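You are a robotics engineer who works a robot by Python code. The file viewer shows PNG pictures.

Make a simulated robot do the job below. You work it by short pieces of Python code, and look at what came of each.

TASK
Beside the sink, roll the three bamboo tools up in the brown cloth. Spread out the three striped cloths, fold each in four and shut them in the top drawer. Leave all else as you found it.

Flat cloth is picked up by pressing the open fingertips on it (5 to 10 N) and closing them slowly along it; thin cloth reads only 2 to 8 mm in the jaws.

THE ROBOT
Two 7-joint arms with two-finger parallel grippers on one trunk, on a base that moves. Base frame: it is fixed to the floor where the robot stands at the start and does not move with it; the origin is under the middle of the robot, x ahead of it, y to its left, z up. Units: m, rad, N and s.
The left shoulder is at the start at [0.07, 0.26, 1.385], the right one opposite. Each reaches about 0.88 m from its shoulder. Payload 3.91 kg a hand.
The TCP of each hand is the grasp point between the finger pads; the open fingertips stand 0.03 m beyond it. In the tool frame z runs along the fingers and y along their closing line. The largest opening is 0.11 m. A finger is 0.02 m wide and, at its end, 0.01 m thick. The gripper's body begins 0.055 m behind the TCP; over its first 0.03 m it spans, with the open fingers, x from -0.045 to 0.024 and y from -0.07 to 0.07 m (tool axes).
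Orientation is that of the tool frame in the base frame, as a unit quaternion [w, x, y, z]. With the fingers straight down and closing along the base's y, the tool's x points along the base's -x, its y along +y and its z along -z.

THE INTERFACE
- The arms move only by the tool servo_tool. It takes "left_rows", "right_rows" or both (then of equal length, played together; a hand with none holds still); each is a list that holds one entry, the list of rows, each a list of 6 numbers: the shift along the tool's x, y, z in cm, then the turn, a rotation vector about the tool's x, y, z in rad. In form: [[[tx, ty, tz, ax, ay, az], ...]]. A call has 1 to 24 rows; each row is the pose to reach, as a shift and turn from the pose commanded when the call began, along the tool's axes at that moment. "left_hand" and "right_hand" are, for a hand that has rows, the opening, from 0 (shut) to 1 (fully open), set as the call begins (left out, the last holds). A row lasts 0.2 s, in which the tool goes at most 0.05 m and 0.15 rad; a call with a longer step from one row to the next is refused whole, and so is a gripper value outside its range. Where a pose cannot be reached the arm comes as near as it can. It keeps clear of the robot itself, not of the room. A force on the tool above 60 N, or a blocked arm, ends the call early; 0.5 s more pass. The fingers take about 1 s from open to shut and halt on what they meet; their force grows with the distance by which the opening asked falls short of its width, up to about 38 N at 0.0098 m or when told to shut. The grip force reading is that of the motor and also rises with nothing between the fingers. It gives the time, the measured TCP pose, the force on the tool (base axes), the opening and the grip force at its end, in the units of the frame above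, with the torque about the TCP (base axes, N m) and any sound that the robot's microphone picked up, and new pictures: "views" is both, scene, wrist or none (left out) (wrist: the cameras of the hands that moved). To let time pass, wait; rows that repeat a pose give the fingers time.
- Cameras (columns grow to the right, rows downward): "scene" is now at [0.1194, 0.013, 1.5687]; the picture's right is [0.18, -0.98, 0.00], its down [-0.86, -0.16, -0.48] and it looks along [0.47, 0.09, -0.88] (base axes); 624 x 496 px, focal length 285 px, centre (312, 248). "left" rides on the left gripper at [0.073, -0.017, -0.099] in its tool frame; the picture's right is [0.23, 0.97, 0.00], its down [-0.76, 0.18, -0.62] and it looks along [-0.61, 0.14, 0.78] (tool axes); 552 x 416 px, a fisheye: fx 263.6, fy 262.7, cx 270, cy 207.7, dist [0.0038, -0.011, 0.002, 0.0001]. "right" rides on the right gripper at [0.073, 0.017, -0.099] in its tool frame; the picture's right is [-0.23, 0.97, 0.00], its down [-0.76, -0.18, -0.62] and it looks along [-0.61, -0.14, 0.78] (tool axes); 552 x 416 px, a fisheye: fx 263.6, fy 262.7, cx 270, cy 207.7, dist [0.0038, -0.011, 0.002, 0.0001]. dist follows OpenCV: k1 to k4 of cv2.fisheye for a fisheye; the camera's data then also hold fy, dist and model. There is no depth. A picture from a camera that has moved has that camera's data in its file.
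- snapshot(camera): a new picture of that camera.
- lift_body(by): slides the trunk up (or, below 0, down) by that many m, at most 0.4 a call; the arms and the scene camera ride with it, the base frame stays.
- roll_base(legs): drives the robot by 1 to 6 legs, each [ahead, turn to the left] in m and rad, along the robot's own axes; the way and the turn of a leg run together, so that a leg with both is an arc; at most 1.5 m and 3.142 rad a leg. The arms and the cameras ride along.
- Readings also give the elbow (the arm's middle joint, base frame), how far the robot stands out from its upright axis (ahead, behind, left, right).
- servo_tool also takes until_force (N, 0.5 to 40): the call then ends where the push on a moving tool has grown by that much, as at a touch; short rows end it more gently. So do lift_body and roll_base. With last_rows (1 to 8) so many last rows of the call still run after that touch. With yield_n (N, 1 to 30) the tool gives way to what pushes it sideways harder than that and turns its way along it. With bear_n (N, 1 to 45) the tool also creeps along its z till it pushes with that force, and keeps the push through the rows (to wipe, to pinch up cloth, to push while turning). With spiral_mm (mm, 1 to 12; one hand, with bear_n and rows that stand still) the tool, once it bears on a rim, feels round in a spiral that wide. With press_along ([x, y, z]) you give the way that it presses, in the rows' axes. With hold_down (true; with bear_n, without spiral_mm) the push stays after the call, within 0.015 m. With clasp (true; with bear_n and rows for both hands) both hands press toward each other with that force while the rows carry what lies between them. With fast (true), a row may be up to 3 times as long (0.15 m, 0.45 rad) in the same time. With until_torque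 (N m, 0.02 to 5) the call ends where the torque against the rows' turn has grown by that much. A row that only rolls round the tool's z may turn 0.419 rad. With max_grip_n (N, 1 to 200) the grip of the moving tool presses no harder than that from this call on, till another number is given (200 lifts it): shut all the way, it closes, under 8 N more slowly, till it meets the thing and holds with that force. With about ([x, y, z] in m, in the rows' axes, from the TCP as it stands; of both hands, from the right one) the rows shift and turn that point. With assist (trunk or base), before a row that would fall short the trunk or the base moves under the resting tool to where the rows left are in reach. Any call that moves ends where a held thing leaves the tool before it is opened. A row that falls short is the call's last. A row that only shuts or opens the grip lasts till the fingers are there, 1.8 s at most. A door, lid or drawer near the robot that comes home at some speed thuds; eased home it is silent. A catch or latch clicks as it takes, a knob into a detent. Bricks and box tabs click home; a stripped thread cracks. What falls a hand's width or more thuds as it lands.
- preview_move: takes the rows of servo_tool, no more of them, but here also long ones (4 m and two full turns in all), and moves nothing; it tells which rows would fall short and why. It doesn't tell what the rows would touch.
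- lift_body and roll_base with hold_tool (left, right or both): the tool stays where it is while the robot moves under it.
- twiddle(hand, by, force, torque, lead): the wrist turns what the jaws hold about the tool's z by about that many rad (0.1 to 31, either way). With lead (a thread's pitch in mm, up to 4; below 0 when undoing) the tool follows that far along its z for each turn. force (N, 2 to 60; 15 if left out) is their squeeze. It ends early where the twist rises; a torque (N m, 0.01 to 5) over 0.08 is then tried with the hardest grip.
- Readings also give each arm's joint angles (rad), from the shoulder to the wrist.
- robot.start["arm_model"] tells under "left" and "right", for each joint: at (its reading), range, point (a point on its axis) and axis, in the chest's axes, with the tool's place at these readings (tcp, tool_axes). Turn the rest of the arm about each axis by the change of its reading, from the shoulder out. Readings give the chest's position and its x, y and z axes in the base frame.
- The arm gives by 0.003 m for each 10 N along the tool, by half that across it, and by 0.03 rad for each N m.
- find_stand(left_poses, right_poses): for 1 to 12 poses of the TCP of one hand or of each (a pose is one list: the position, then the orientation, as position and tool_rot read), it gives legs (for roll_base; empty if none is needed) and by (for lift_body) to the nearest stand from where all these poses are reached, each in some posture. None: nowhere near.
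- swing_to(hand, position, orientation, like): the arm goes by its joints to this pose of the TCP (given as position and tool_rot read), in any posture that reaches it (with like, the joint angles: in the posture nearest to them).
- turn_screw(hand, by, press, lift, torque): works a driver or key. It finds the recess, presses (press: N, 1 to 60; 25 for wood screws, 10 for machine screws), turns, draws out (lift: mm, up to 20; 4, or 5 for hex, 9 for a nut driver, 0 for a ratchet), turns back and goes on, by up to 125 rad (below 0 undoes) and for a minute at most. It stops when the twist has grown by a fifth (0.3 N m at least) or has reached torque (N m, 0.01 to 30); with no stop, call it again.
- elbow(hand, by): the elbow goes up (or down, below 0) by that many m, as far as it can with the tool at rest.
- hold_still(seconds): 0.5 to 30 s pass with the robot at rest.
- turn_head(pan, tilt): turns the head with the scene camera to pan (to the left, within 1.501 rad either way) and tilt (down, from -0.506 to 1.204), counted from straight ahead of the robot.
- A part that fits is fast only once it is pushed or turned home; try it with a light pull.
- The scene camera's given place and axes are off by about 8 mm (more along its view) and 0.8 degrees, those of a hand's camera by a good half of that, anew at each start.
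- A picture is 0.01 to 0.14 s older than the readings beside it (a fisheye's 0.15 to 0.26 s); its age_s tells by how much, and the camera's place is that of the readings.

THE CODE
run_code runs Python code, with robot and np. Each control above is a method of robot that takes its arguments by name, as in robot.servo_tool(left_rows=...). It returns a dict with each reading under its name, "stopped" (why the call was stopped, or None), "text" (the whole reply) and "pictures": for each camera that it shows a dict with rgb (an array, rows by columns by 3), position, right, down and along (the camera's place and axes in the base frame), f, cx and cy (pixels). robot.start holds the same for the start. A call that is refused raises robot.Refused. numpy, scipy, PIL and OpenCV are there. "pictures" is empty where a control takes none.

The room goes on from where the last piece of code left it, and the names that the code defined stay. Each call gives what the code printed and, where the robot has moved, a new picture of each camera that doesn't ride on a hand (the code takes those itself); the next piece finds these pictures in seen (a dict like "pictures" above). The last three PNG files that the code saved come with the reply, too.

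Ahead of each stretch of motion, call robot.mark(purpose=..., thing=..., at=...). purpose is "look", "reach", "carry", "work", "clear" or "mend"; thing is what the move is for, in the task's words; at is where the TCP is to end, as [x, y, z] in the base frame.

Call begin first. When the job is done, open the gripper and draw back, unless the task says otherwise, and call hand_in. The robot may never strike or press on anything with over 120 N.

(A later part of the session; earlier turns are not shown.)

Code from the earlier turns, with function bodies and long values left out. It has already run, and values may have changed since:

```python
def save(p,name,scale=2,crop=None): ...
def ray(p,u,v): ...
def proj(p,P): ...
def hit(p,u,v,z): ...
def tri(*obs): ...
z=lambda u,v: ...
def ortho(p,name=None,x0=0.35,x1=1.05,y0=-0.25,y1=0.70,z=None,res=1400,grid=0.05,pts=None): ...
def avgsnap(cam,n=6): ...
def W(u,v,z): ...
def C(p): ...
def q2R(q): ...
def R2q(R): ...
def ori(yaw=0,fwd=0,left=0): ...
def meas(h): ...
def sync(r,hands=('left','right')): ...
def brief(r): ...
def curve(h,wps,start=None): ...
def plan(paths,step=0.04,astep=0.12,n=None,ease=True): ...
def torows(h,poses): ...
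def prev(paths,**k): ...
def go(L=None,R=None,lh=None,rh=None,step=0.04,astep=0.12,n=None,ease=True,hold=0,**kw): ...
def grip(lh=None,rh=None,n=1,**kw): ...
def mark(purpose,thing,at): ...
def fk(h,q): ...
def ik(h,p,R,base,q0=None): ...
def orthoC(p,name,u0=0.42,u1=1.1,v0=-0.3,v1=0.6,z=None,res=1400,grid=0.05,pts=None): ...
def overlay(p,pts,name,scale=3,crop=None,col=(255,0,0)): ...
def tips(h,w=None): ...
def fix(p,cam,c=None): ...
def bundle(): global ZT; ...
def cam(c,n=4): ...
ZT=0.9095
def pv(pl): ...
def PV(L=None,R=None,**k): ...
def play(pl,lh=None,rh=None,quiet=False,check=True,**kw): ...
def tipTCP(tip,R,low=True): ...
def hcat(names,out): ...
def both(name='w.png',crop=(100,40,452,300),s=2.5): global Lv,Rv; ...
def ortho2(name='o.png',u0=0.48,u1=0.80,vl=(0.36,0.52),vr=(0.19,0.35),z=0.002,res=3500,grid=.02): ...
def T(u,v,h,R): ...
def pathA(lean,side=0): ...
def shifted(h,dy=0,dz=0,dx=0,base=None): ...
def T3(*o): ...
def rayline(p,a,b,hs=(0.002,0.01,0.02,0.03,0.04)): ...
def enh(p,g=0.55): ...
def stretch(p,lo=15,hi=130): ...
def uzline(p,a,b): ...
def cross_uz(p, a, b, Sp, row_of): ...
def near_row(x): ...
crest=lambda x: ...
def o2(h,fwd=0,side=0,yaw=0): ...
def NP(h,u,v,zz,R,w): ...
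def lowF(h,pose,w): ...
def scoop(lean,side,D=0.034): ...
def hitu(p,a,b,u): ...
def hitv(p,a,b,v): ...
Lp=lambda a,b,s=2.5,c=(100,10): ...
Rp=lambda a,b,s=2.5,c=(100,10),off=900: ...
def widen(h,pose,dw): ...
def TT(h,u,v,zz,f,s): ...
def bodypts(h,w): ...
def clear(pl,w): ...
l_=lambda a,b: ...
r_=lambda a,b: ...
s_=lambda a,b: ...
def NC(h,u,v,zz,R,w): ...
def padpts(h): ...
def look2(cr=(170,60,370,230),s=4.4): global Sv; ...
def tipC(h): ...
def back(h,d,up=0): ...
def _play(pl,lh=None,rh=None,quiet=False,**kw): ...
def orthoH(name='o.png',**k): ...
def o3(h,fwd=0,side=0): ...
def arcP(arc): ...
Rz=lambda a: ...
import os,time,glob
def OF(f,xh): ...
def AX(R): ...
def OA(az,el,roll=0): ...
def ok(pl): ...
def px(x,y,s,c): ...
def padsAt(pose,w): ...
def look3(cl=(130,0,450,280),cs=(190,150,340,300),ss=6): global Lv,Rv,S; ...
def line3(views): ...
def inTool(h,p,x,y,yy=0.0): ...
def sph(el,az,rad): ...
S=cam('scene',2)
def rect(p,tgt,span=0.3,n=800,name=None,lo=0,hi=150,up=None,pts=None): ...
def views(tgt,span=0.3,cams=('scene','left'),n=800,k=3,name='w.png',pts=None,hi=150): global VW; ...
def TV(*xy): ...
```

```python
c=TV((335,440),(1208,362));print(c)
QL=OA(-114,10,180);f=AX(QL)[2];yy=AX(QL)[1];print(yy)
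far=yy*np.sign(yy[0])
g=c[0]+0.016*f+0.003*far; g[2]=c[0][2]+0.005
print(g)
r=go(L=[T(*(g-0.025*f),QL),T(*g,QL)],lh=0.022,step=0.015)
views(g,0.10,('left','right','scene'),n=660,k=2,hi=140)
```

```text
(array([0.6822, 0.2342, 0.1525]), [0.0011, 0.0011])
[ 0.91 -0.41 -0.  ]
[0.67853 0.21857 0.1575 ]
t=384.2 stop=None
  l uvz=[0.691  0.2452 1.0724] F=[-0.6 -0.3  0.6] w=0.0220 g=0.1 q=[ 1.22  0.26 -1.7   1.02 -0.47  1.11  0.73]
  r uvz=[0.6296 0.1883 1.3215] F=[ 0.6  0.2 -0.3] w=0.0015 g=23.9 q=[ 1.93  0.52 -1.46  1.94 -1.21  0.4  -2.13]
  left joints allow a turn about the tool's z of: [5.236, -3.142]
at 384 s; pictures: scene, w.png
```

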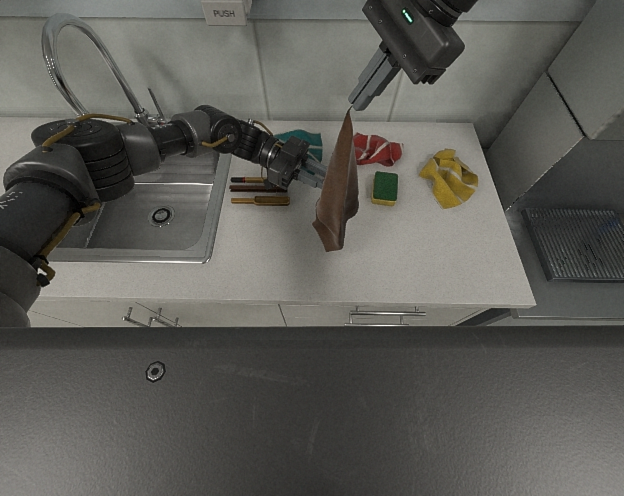

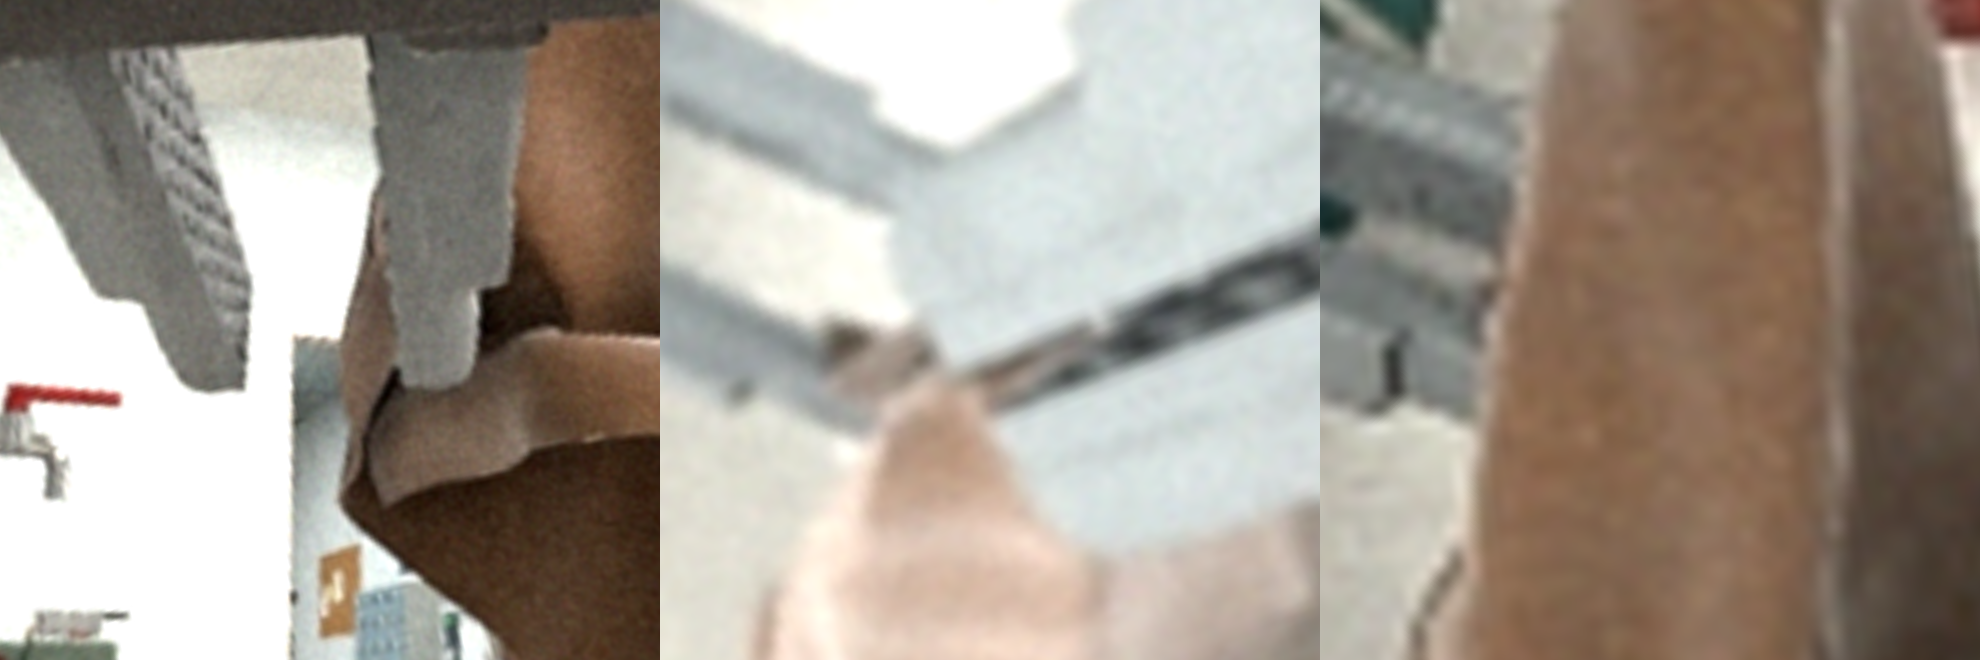

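```python
g2=g+0.003*f-0.006*far
r=play({'left':[T(*(g+0.002*f-0.002*far),QL),T(*g2,QL),T(*g2,QL),T(*g2,QL)]},lh=0.0,max_grip_n=25)
views(g,0.10,('left','right'),n=660,k=2,hi=140)
```

```text
t=385.6 stop=None
  l uvz=[0.6847 0.2445 1.0716] F=[-0.4 -0.3  0.1] w=0.0015 g=35.6 q=[ 1.21  0.27 -1.69  1.05 -0.47  1.09  0.73]
  r uvz=[0.6297 0.1883 1.3215] F=[ 0.7  0.2 -0.3] w=0.0015 g=24.5 q=[ 1.93  0.52 -1.46  1.94 -1.21  0.4  -2.13]
  left joints allow a turn about the tool's z of: [5.236, -3.142]
at 386 s; pictures: scene, w.png
```

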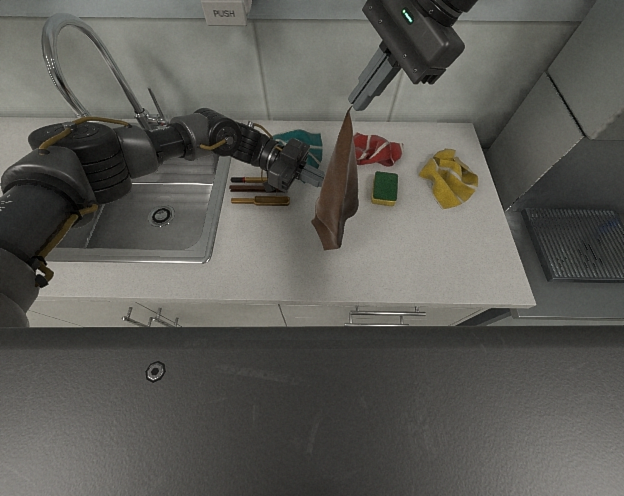

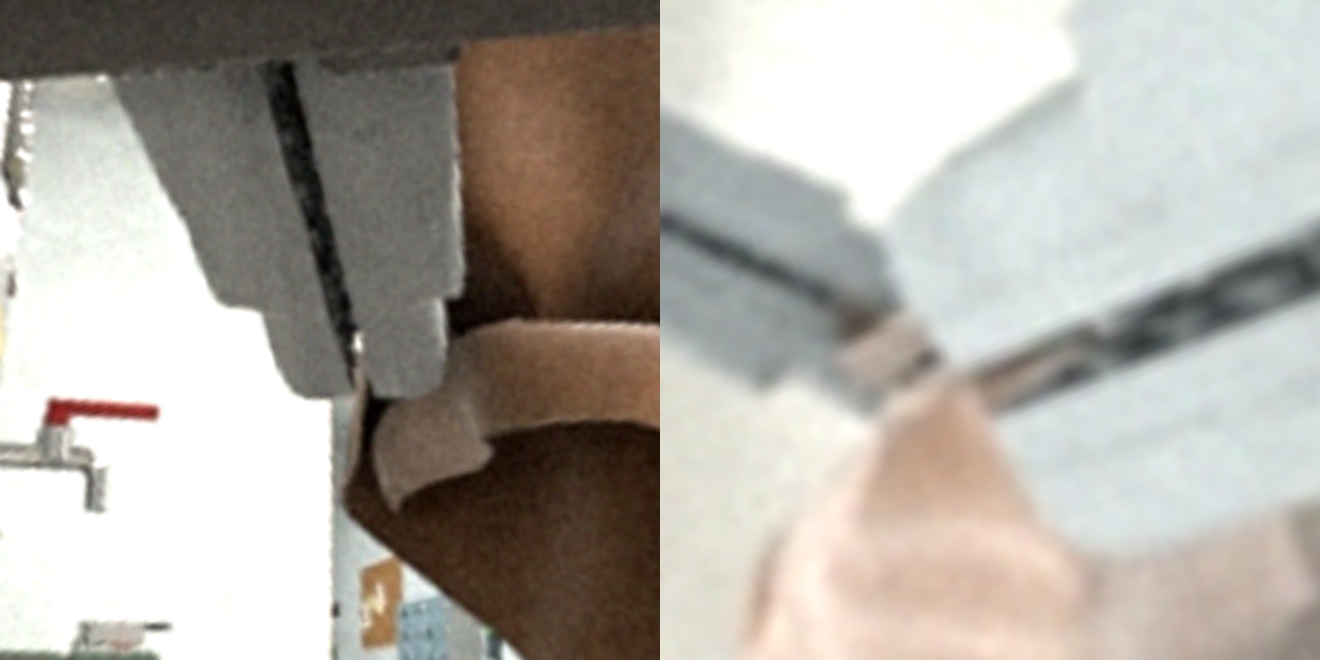

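```python
mark('mend','brown cloth',W(0.66,0.245,ZT+0.33))
Lp_=[T(0.682,0.33,0.20,OA(-102,20,180)),T(0.67,0.42,0.26,OA(-94,30,180)),T(0.655,0.475,0.315,OA(-90,35,180))]
Rp_=[T(0.635,0.22,0.372,OA(88,58,-28)),T(0.645,0.235,0.345,OA(87,50,-10)),T(0.655,0.25,0.315,OA(86,42,10))]
pl=plan({'left':Lp_,'right':Rp_},step=0.025)
def tp(x): return C(x[0]+x[1].apply([0,0,.03]))-[0,0,ZT]
print(ok(pl),[round(np.linalg.norm(tp(a)-tp(b)),3) for a,b in zip(pl['left'],pl['right'])])
r=play(pl)
time.sleep(2)
views((0.655,0.36,0.18),0.40,('scene','left','right'),n=660,k=2,hi=150)
```

```text
OK [0.23, 0.225, 0.22, 0.215, 0.211, 0.208, 0.206, 0.203, 0.203, 0.205, 0.208, 0.213, 0.22, 0.225]
t=389.8 stop=None
  l uvz=[0.6542 0.4991 1.2401] F=[-0.8 -5.9 -0.6] w=0.0015 g=22.8 q=[ 1.6   1.04 -1.55  1.83 -0.81  0.65  1.06]
  r uvz=[0.6523 0.2288 1.2454] F=[0.8 5.7 0.6] w=0.0015 g=23.7 q=[ 1.54  0.61 -1.38  1.97 -0.9   0.12 -1.44]
  left joints allow a turn about the tool's z of: [4.189, -1.92]
  right joints allow a turn about the tool's z of: [4.538, -1.571]
at 392 s; pictures: scene, w.png
```

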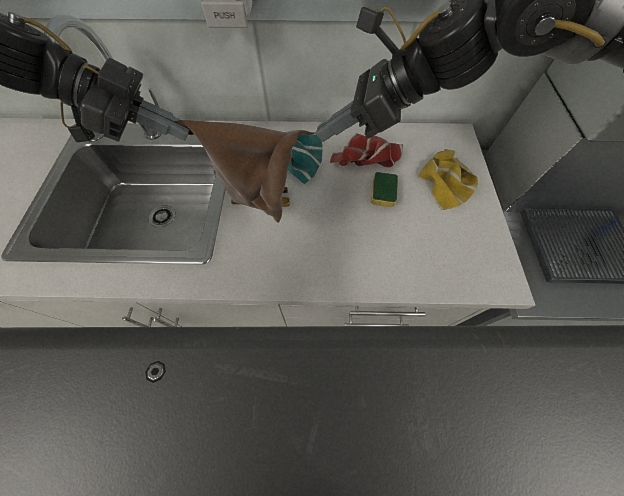

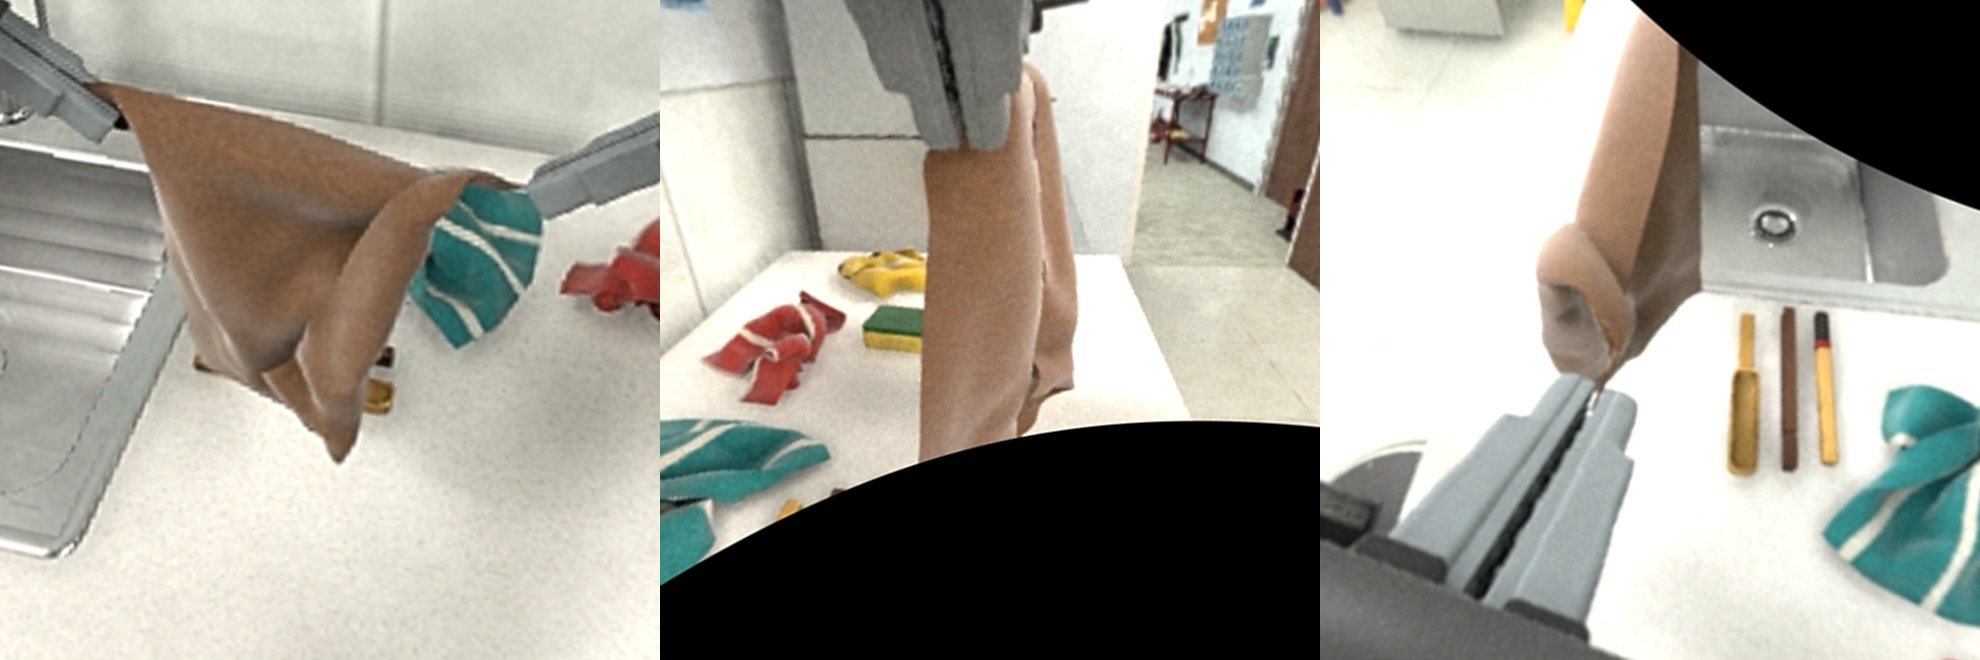

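```python
views((0.645,0.37,0.17),0.24,('scene','right'),n=950,k=10,hi=120)
save(stretch(cam('left',4),0,130),'a.png',2,(100,0,460,260))
```

```text
at 392 s; pictures: w.png, a.png
```

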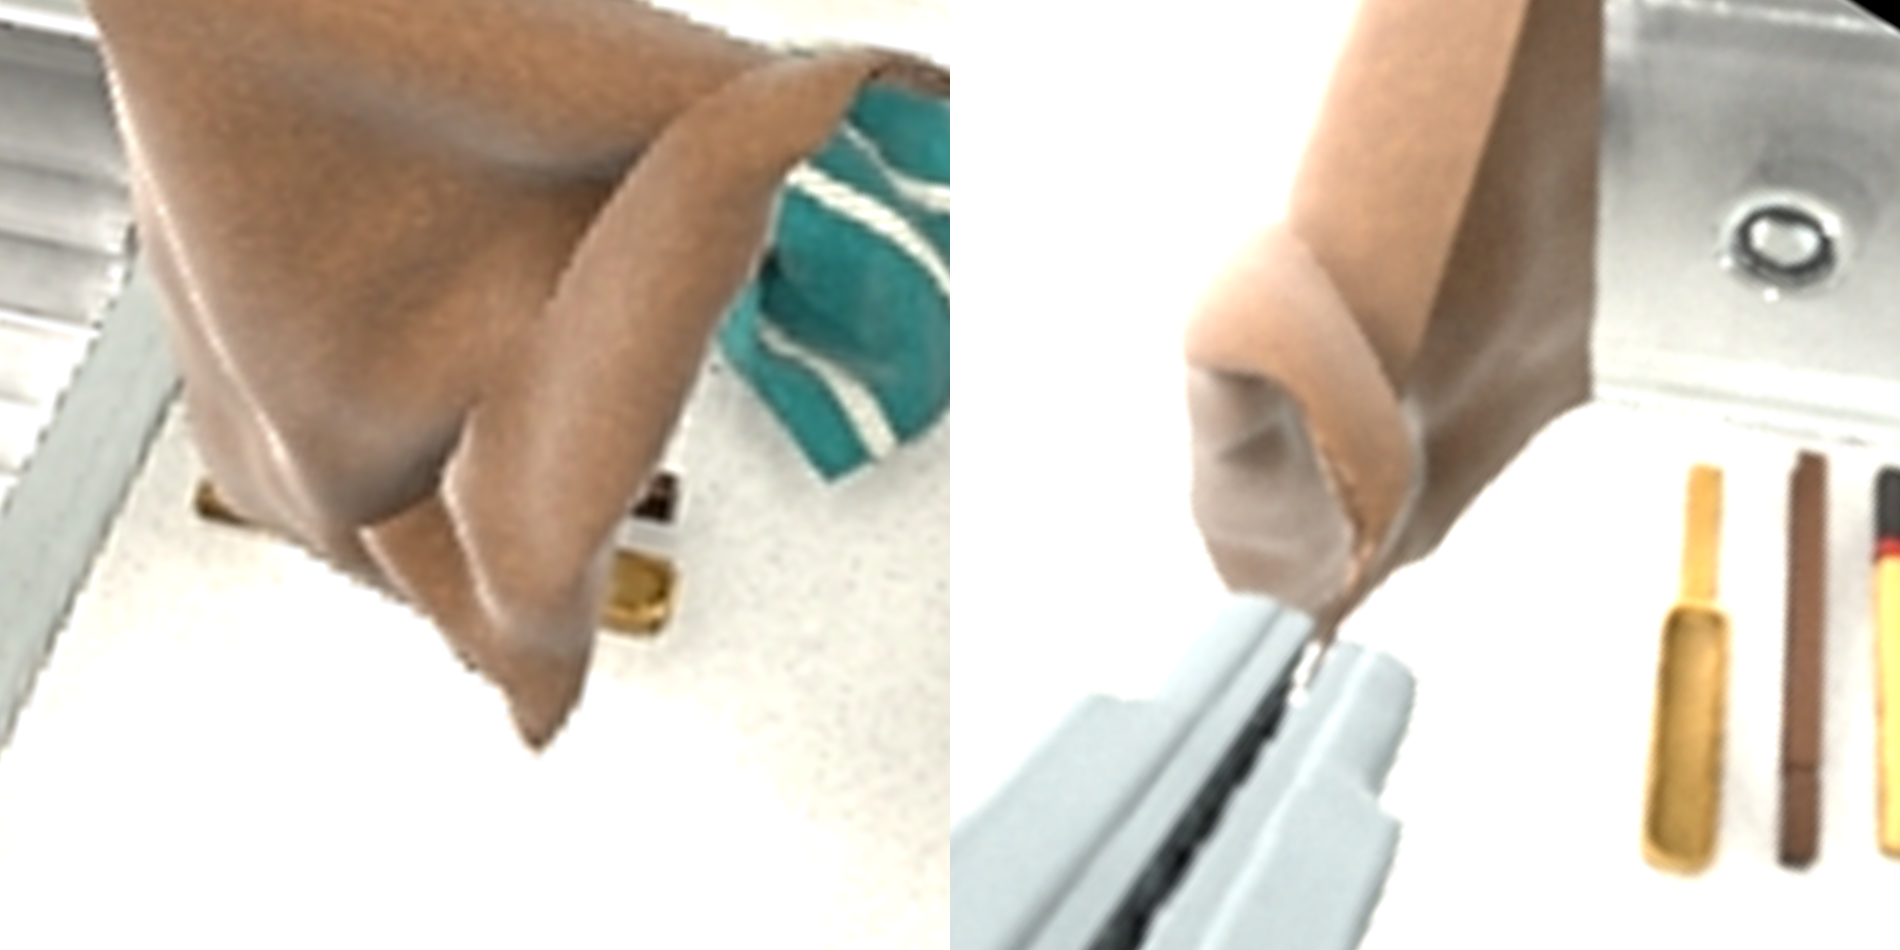

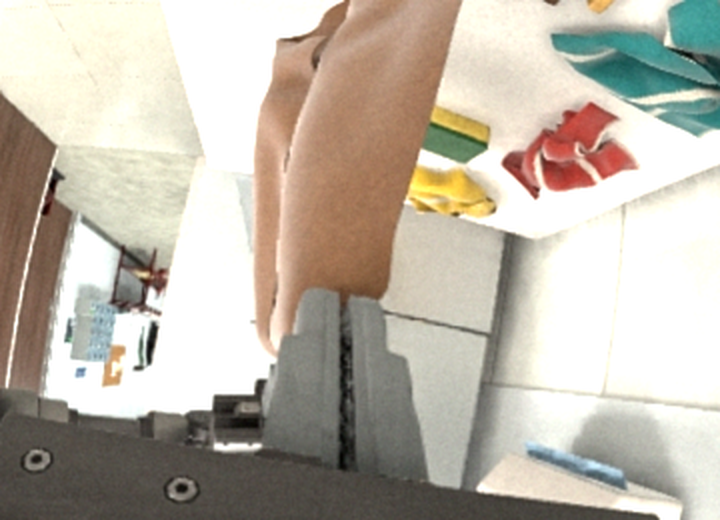

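```python
def both_path(rows,vl,vr,fl,fr):
    return {'left':[T(r_[0],vl,r_[1],fl(*r_[2:])) for r_ in rows],'right':[T(r_[0],vr,r_[1],fr(*r_[2:])) for r_ in rows]}
rows=[(0.55,0.318,35,42,0),(0.455,0.305,35,42,12),(0.455,0.268,36,42,12),(0.51,0.238,40,44,8),(0.59,0.185,48,48,0),(0.66,0.105,56,52,-5),(0.703,0.018,62,55,-8)]
P=both_path(rows,0.478,0.256,lambda a,b,c:OA(-90+c,a,180),lambda a,b,c:OA(86-c,b,10))
pl=plan(P,step=0.03);print(len(pl['left']),ok(pl),clear(pl,0.002))
mark('mend','brown cloth',P['right'][-1][0])
r=play(pl)
S=cam('scene',6);orthoC(stretch(S,0,140),'o.png',0.42,0.80,0.18,0.58,res=2400)
both('w.png',(100,0,480,300),2.4)
```

```text
22 left hand would fall short: row 7, 8, 9 (row 7: joint 4 at its end (1 is at the shoulder); short by 0.021 m and 0.052 rad; another posture of the arm reaches the last pose; with assist the robot looks for a place from which the ro {'left': (0.0133, 0.0726), 'right': (0.0122, 0.0552)}
Traceback (most recent call last):
  File "code164", line 7, in <module>
    r=play(pl)
  File "code19", line 6, in play
    if 'every row is in reach' not in t: raise RuntimeError(t)
                                         ^^^^^^^^^^^^^^^^^^^^^
RuntimeError: left hand would fall short: row 7, 8, 9 (row 7: joint 4 at its end (1 is at the shoulder); short by 0.021 m and 0.052 rad; another posture of the arm reaches the last pose; with assist the robot looks for a place from which the rows are in reach)
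right hand would fall short: row 6, 7, 8, 9, 10 (row 6: joint 4 at its end (1 is at the shoulder); short by 0.03 m and 0.052 rad; another posture of the arm reaches the last pose; with assist the robot looks for a place from which the rows are in reach)
at 392 s; pictures: scene
```

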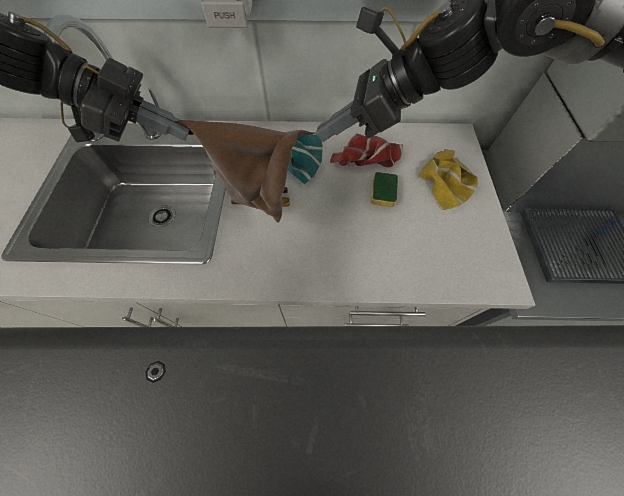

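```python
for c0,un in [(-12,0.46),(-20,0.46),(-28,0.465)]:
    rows=[(0.55,0.318,35,42,c0*0.5),(un,0.30,35,42,c0),(un,0.266,36,42,c0),(0.515,0.236,40,44,c0*0.7),(0.59,0.185,48,48,c0*0.4),(0.66,0.105,56,52,-5),(0.703,0.018,62,55,-8)]
    P=both_path(rows,0.478,0.256,lambda a,b,c:OA(-90+c,a,180),lambda a,b,c:OA(86-c,b,10))
    pl=plan(P,step=0.03);t=ok(pl);print(len(pl['left']),t,clear(pl,0.002))
    if t=='OK':break
r=play(pl)
S=cam('scene',6);orthoC(stretch(S,0,140),'o.png',0.42,0.80,0.18,0.58,res=2400)
both('w.png',(100,0,480,300),2.4)
```

```text
21 right hand would fall short: row 7 (row 7: joint 4 at its end (1 is at the shoulder); short by 0.01 m and 0.017 rad; another posture of the arm reaches the last pose; with assist the robot looks for a place from which the rows are {'left': (0.0133, 0.0726), 'right': (0.0122, 0.0552)}
21 OK {'left': (0.0133, 0.0726), 'right': (0.0122, 0.0552)}
t=396.7 stop=None
  l uvz=[0.7057 0.4909 0.9525] F=[-0.4 -0.4  0. ] w=0.0015 g=22.9 q=[ 1.35  0.6  -1.87  1.3  -0.84  0.35  0.58]
  r uvz=[0.7024 0.2375 0.9517] F=[0.5 0.1 0.1] w=0.0015 g=24.4 q=[ 1.2   0.32 -1.66  1.3  -0.81  0.12 -2.1 ]
  left joints allow a turn about the tool's z of: [3.84, -2.793]
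  right joints allow a turn about the tool's z of: [5.585, -1.396]
at 397 s; pictures: scene, o.png, w.png
```

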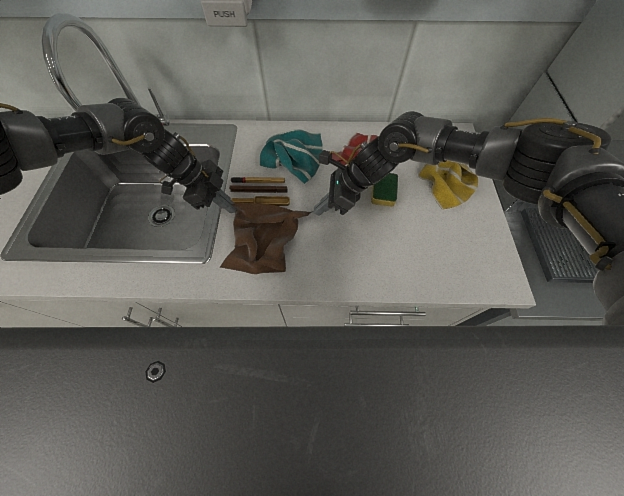

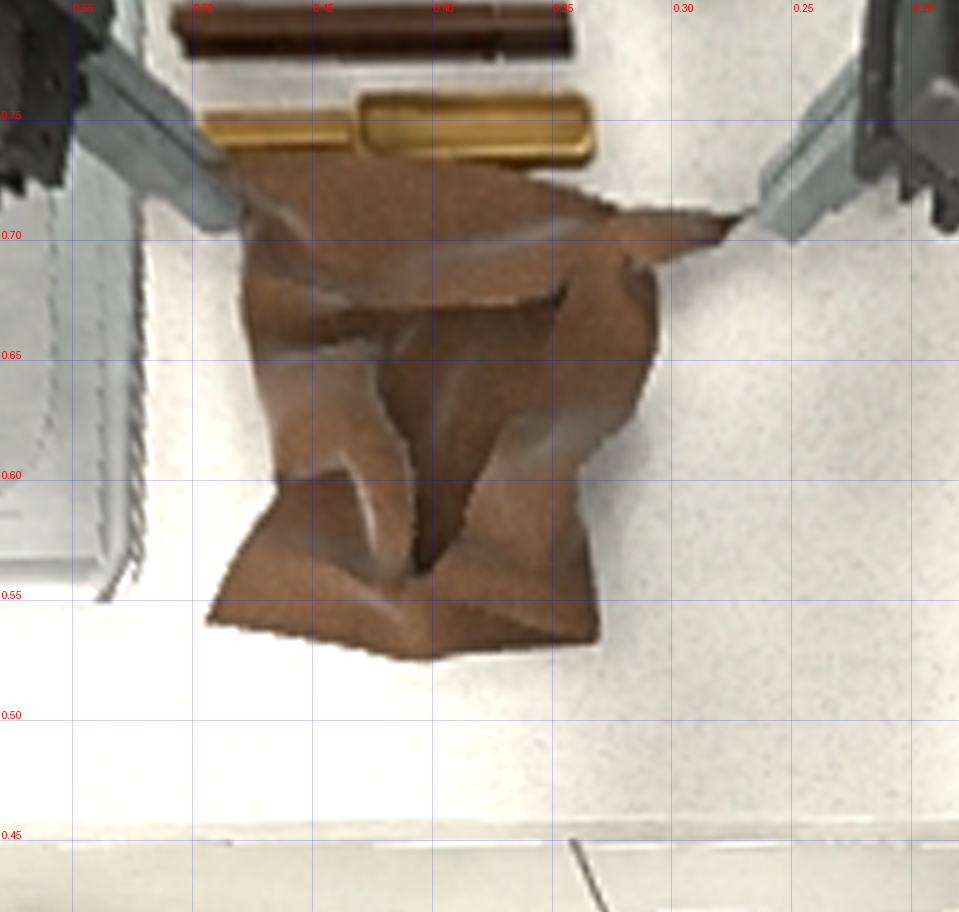

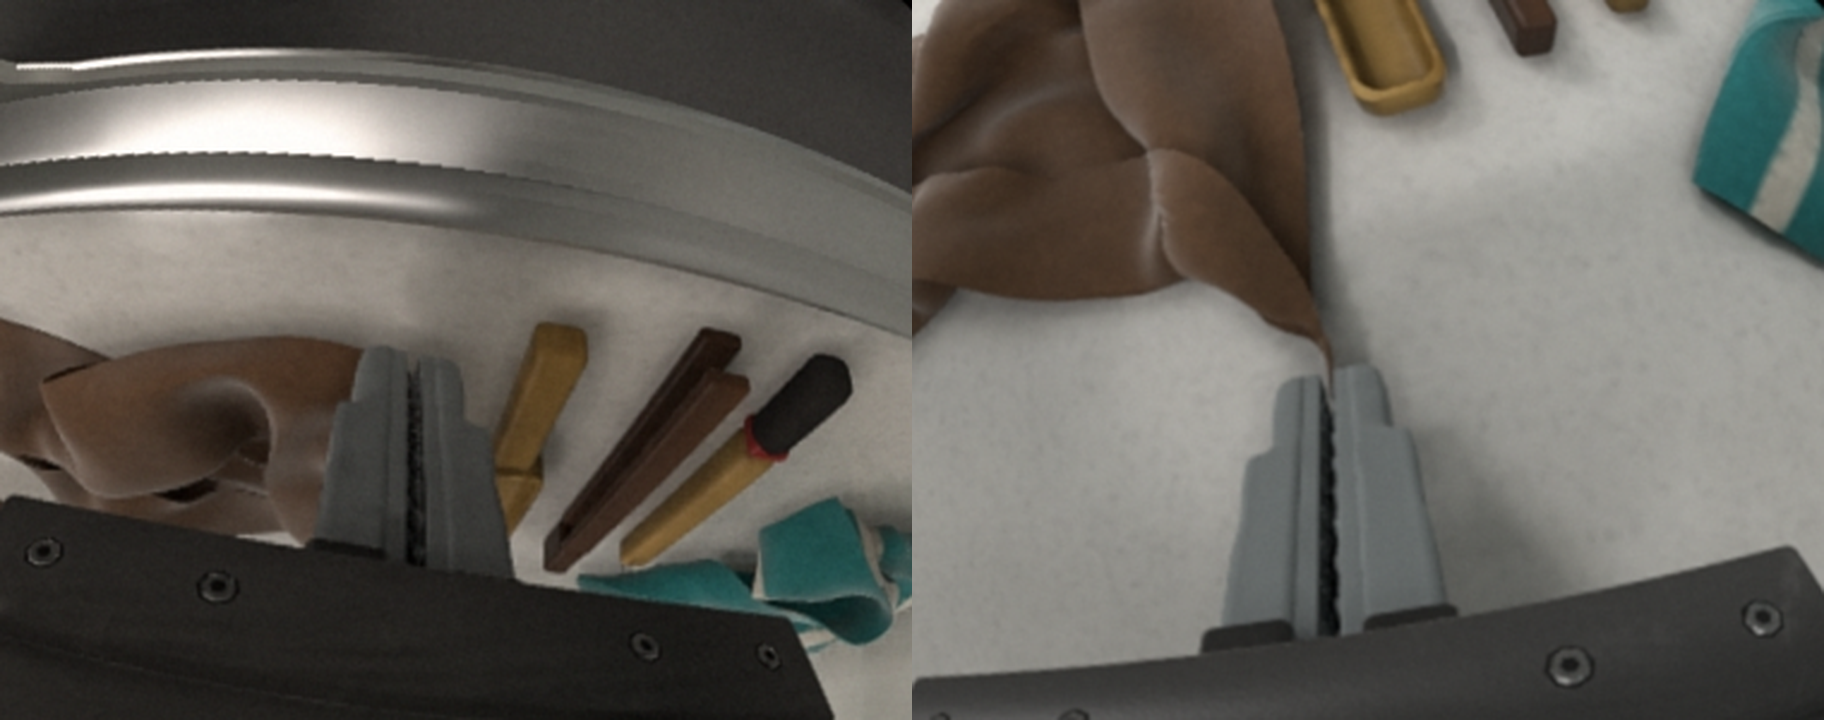

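```python
r=grip(rh=0.03,n=1,check=False)
mark('mend','stuck corner of the brown cloth',W(0.59,0.37,ZT+0.05))
Rp_=[T(0.695,0.235,0.05,OA(88,57,10)),T(0.63,0.28,0.10,OA(60,70,10)),T(0.585,0.345,0.10,OA(15,80,0))]
pl=plan({'right':Rp_},step=0.04);t=ok(pl);print(t)
if t!='OK':
    Rp_[-1]=T(0.585,0.345,0.10,OA(40,78,0));pl=plan({'right':Rp_},step=0.04);print(ok(pl))
r=play(pl,rh=0.04)
views((0.60,0.385,0.015),0.24,('right','scene'),n=950,k=6,hi=130)
```

```text
t=397.5 stop=None
  l uvz=[0.7057 0.4911 0.9523] F=[-0.4 -0.   0.1] w=0.0015 g=23.6 q=[ 1.35  0.6  -1.87  1.3  -0.84  0.35  0.58]
  r uvz=[0.7023 0.2377 0.9515] F=[0.5 0.  0.1] w=0.0296 g=0.1 q=[ 1.2   0.32 -1.66  1.3  -0.81  0.12 -2.1 ]
  right joints allow a turn about the tool's z of: [5.585, -1.396]
OK
t=400.4 stop=None
  l uvz=[0.7053 0.4909 0.9518] F=[-0.6 -0.   0.5] w=0.0015 g=22.8 q=[ 1.34  0.6  -1.87  1.3  -0.84  0.35  0.58]
  r uvz=[0.5797 0.344  1.0393] F=[0.8 0.2 0.1] w=0.0395 g=0.0 q=[ 1.58 -0.23 -1.88  1.62 -1.27 -0.18  0.04]
  right joints allow a turn about the tool's z of: [2.967, -3.142]
at 400 s; pictures: scene, w.png
```

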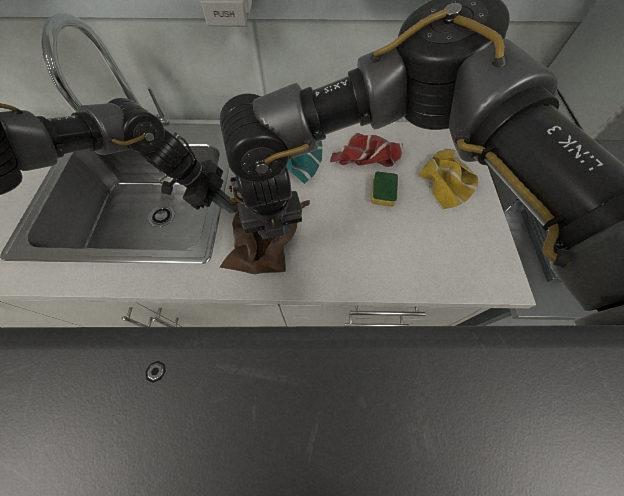

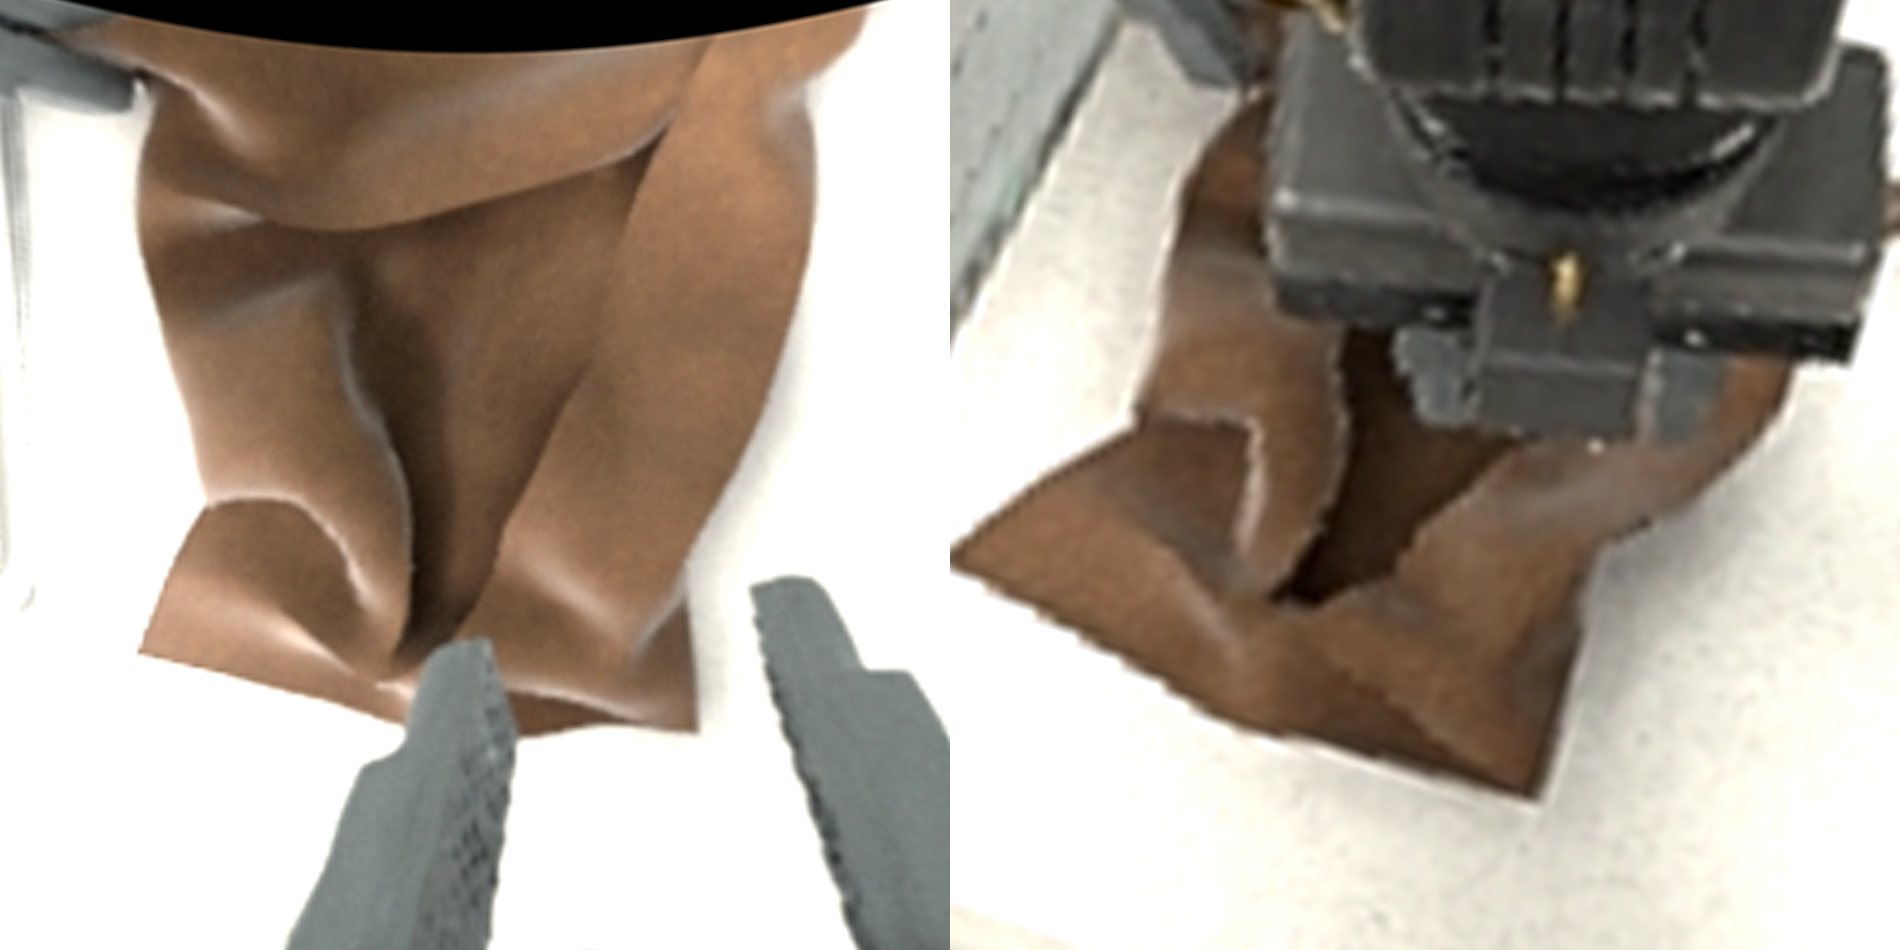

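```python
for n,a,b in [('kink',(503,540),(1415,540)),('K',(385,683),(1280,612)),('foldend',(697,732),(1535,797)),('near edge',(590,703),(1415,712)),('left corner',(141,652),(952,566)),('ridge',(625,650),(1490,660)),('edge',(460,630),(1385,578))]:
    print(n,TV(a,b))
rect(cam('right',8),(0.56,0.385,0.015),0.12,900,'a.png',hi=120)
```

```text
kink (array([0.5828, 0.3797, 0.0128]), [0.0015, 0.0015])
K (array([0.5472, 0.4045, 0.0247]), [0.002, 0.002])
foldend (array([0.5313, 0.3288, 0.0057]), [0.0016, 0.0016])
near edge (array([0.5395, 0.3597, 0.0121]), [0.0047, 0.0047])
left corner (array([ 0.5407,  0.4907, -0.0011]), [0.0006, 0.0006])
ridge (array([0.5566, 0.349 , 0.0172]), [0.0025, 0.0025])
edge (array([0.5635, 0.384 , 0.0273]), [0.0025, 0.0025])
at 400 s; pictures: a.png
```

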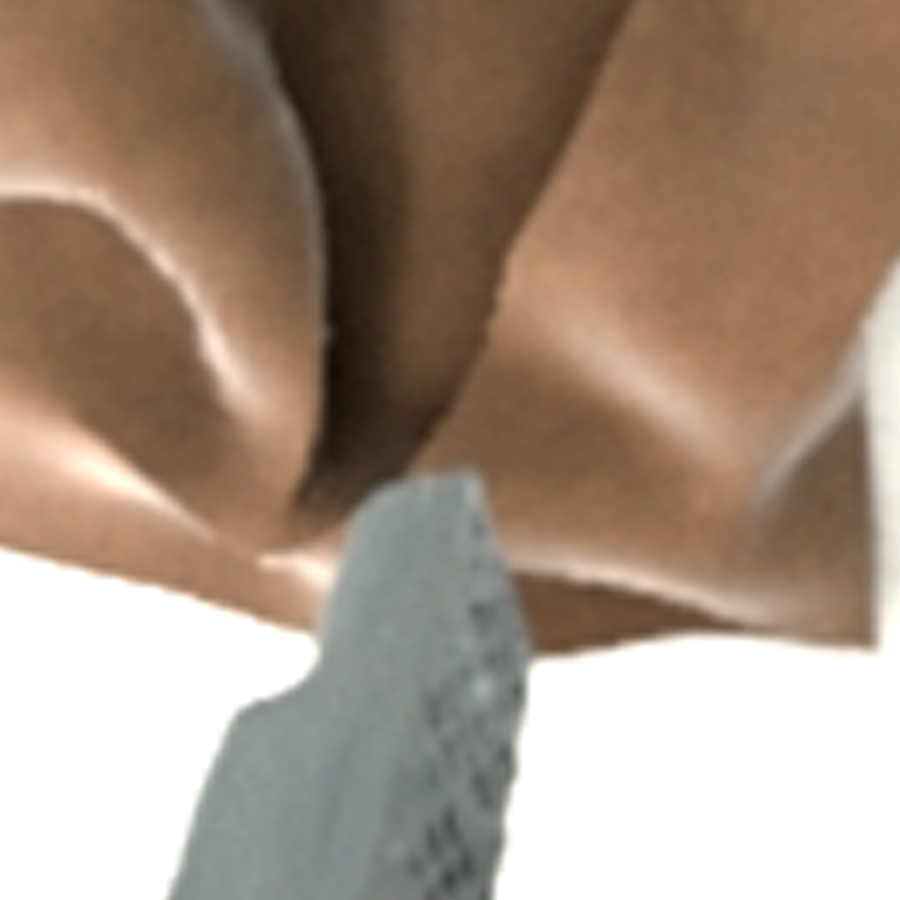

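```python
r=grip(lh=0.024,n=1,check=False,quiet=True)
QL=ori(-90,0,-28);QR=ori(172,0,6)
Lp_=[T(0.70,0.495,0.045,OA(-96,62,180)),T(0.62,0.49,0.06,QL),T(0.549,0.474,0.016,QL)]
Rp_=[T(0.588,0.348,0.085,OA(8,83,0)),T(0.59,0.354,0.06,QR),T(0.591,0.357,0.04,QR)]
pl=plan({'left':Lp_,'right':Rp_},step=0.03);print(ok(pl))
r=play({h:pl[h][:3] for h in pl},rh=0.056,quiet=True)
r=play({h:pl[h][3:] for h in pl},lh=0.012)
views((0.57,0.40,0.015),0.24,('right','scene'),n=900,k=3,hi=130,pts=padsAt(T(0.591,0.357,0.006,QR),0.056))
```

```text
OK
t=403.8 stop=None
  l uvz=[0.5484 0.4884 0.9519] F=[-0.5 -0.3  0.3] w=0.0118 g=0.0 q=[ 1.23  0.91 -1.85  1.98 -0.73 -0.11  0.88]
  r uvz=[0.5911 0.3538 0.9793] F=[0.7 0.1 0. ] w=0.0555 g=0.0 q=[ 1.41 -0.19 -1.86  1.39 -1.18 -0.11  0.16]
  left joints allow a turn about the tool's z of: [4.014, -2.094]
  right joints allow a turn about the tool's z of: [2.967, -3.491]
at 404 s; pictures: scene, w.png
```

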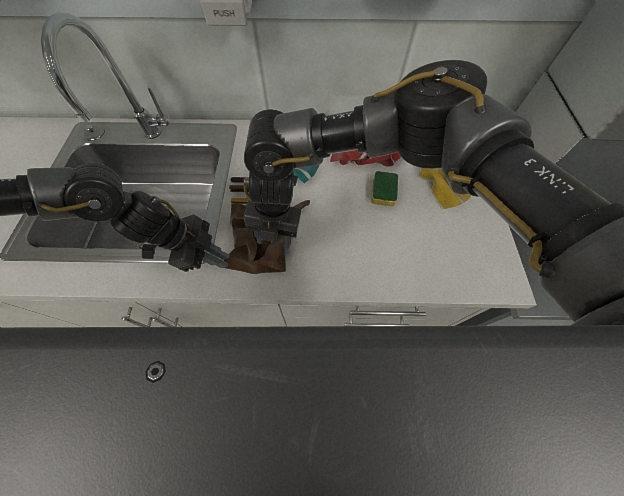

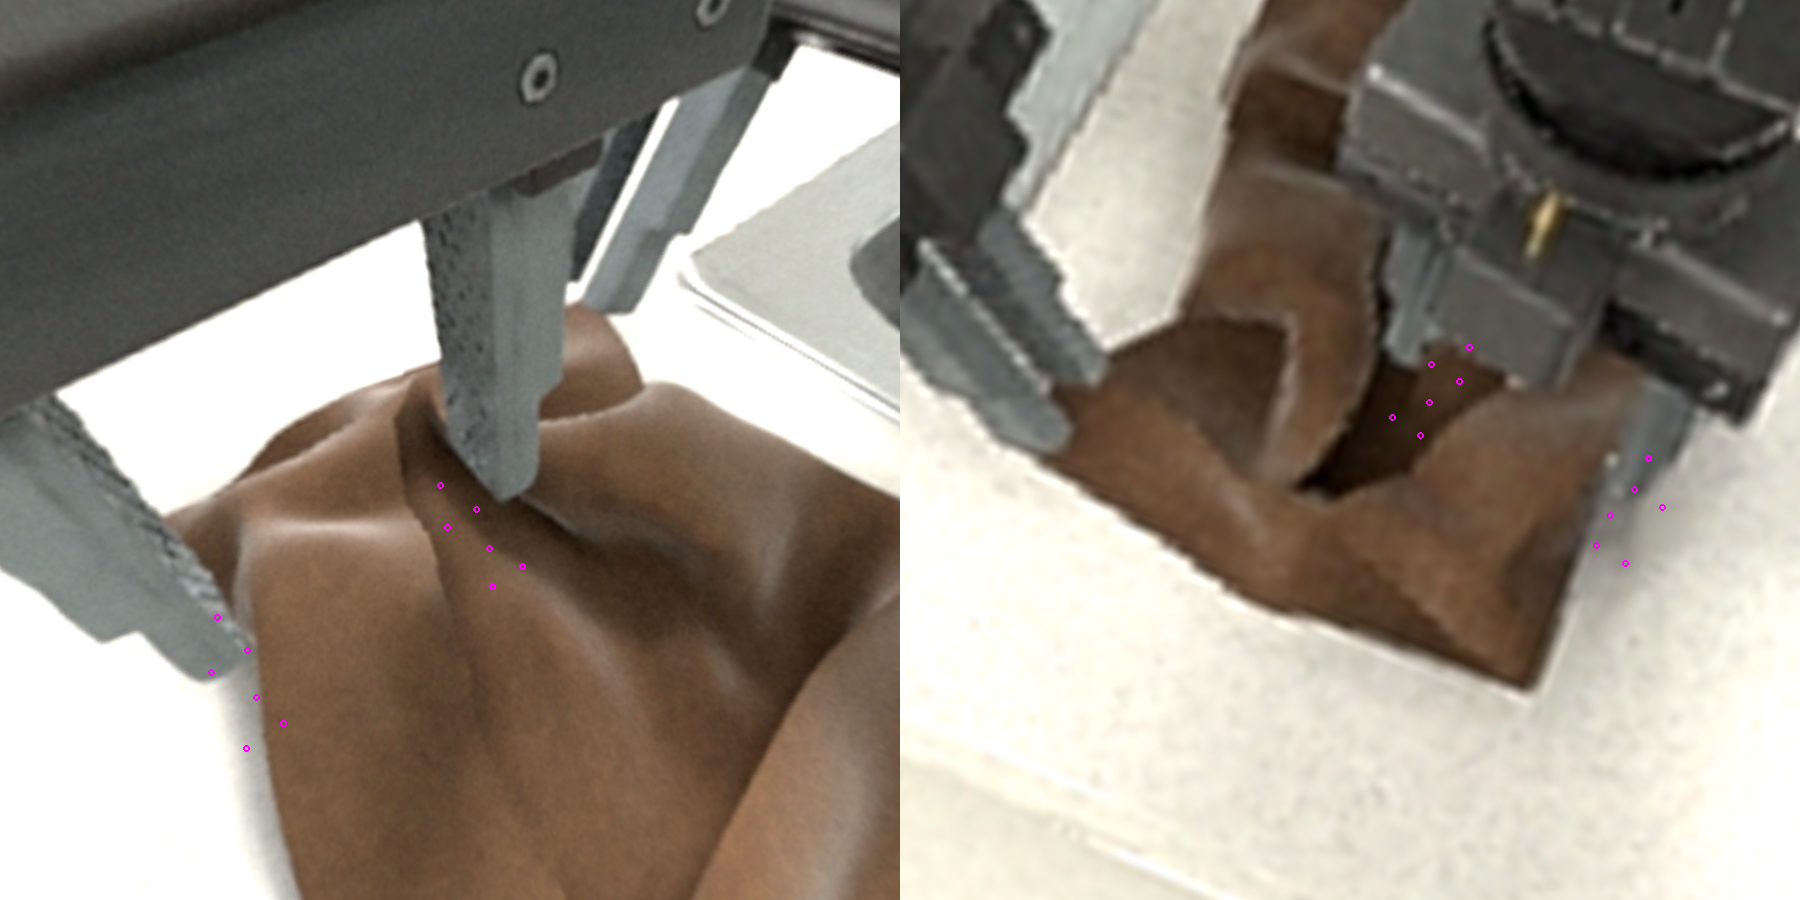

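```python
QR=ori(172,0,1)
r=go(L=[T(0.553,0.472,0.0075,QL),T(0.553,0.472,0.002,QL)],R=[T(0.587,0.358,0.018,QR),T(0.586,0.358,0.0065,QR)],step=0.012)
r=grip(rh=0.0,n=6,check=False,max_grip_n=25)
views((0.57,0.39,0.015),0.20,('right','scene','left'),n=660,k=3,hi=130)
```

```text
t=405.1 stop=None
  l uvz=[0.5532 0.4858 0.9414] F=[-1.2  1.   9.7] w=0.0118 g=0.1 q=[ 1.21  0.89 -1.85  1.94 -0.71 -0.1   0.86]
  r uvz=[0.5851 0.3576 0.9466] F=[0.6 0.  0.1] w=0.0555 g=0.1 q=[ 1.36 -0.28 -1.93  1.24 -1.21 -0.09  0.13]
  left joints allow a turn about the tool's z of: [4.014, -2.094]
  right joints allow a turn about the tool's z of: [2.967, -3.316]
t=408.9 stop=None
  l uvz=[0.5532 0.4858 0.9414] F=[-1.   1.3  8.7] w=0.0118 g=0.1 q=[ 1.21  0.89 -1.85  1.94 -0.71 -0.1   0.86]
  r uvz=[0.5851 0.3575 0.9473] F=[1.3 0.  2.6] w=0.0023 g=23.2 q=[ 1.36 -0.28 -1.93  1.23 -1.22 -0.09  0.13]
  right joints allow a turn about the tool's z of: [2.967, -3.316]
at 409 s; pictures: scene, w.png
```

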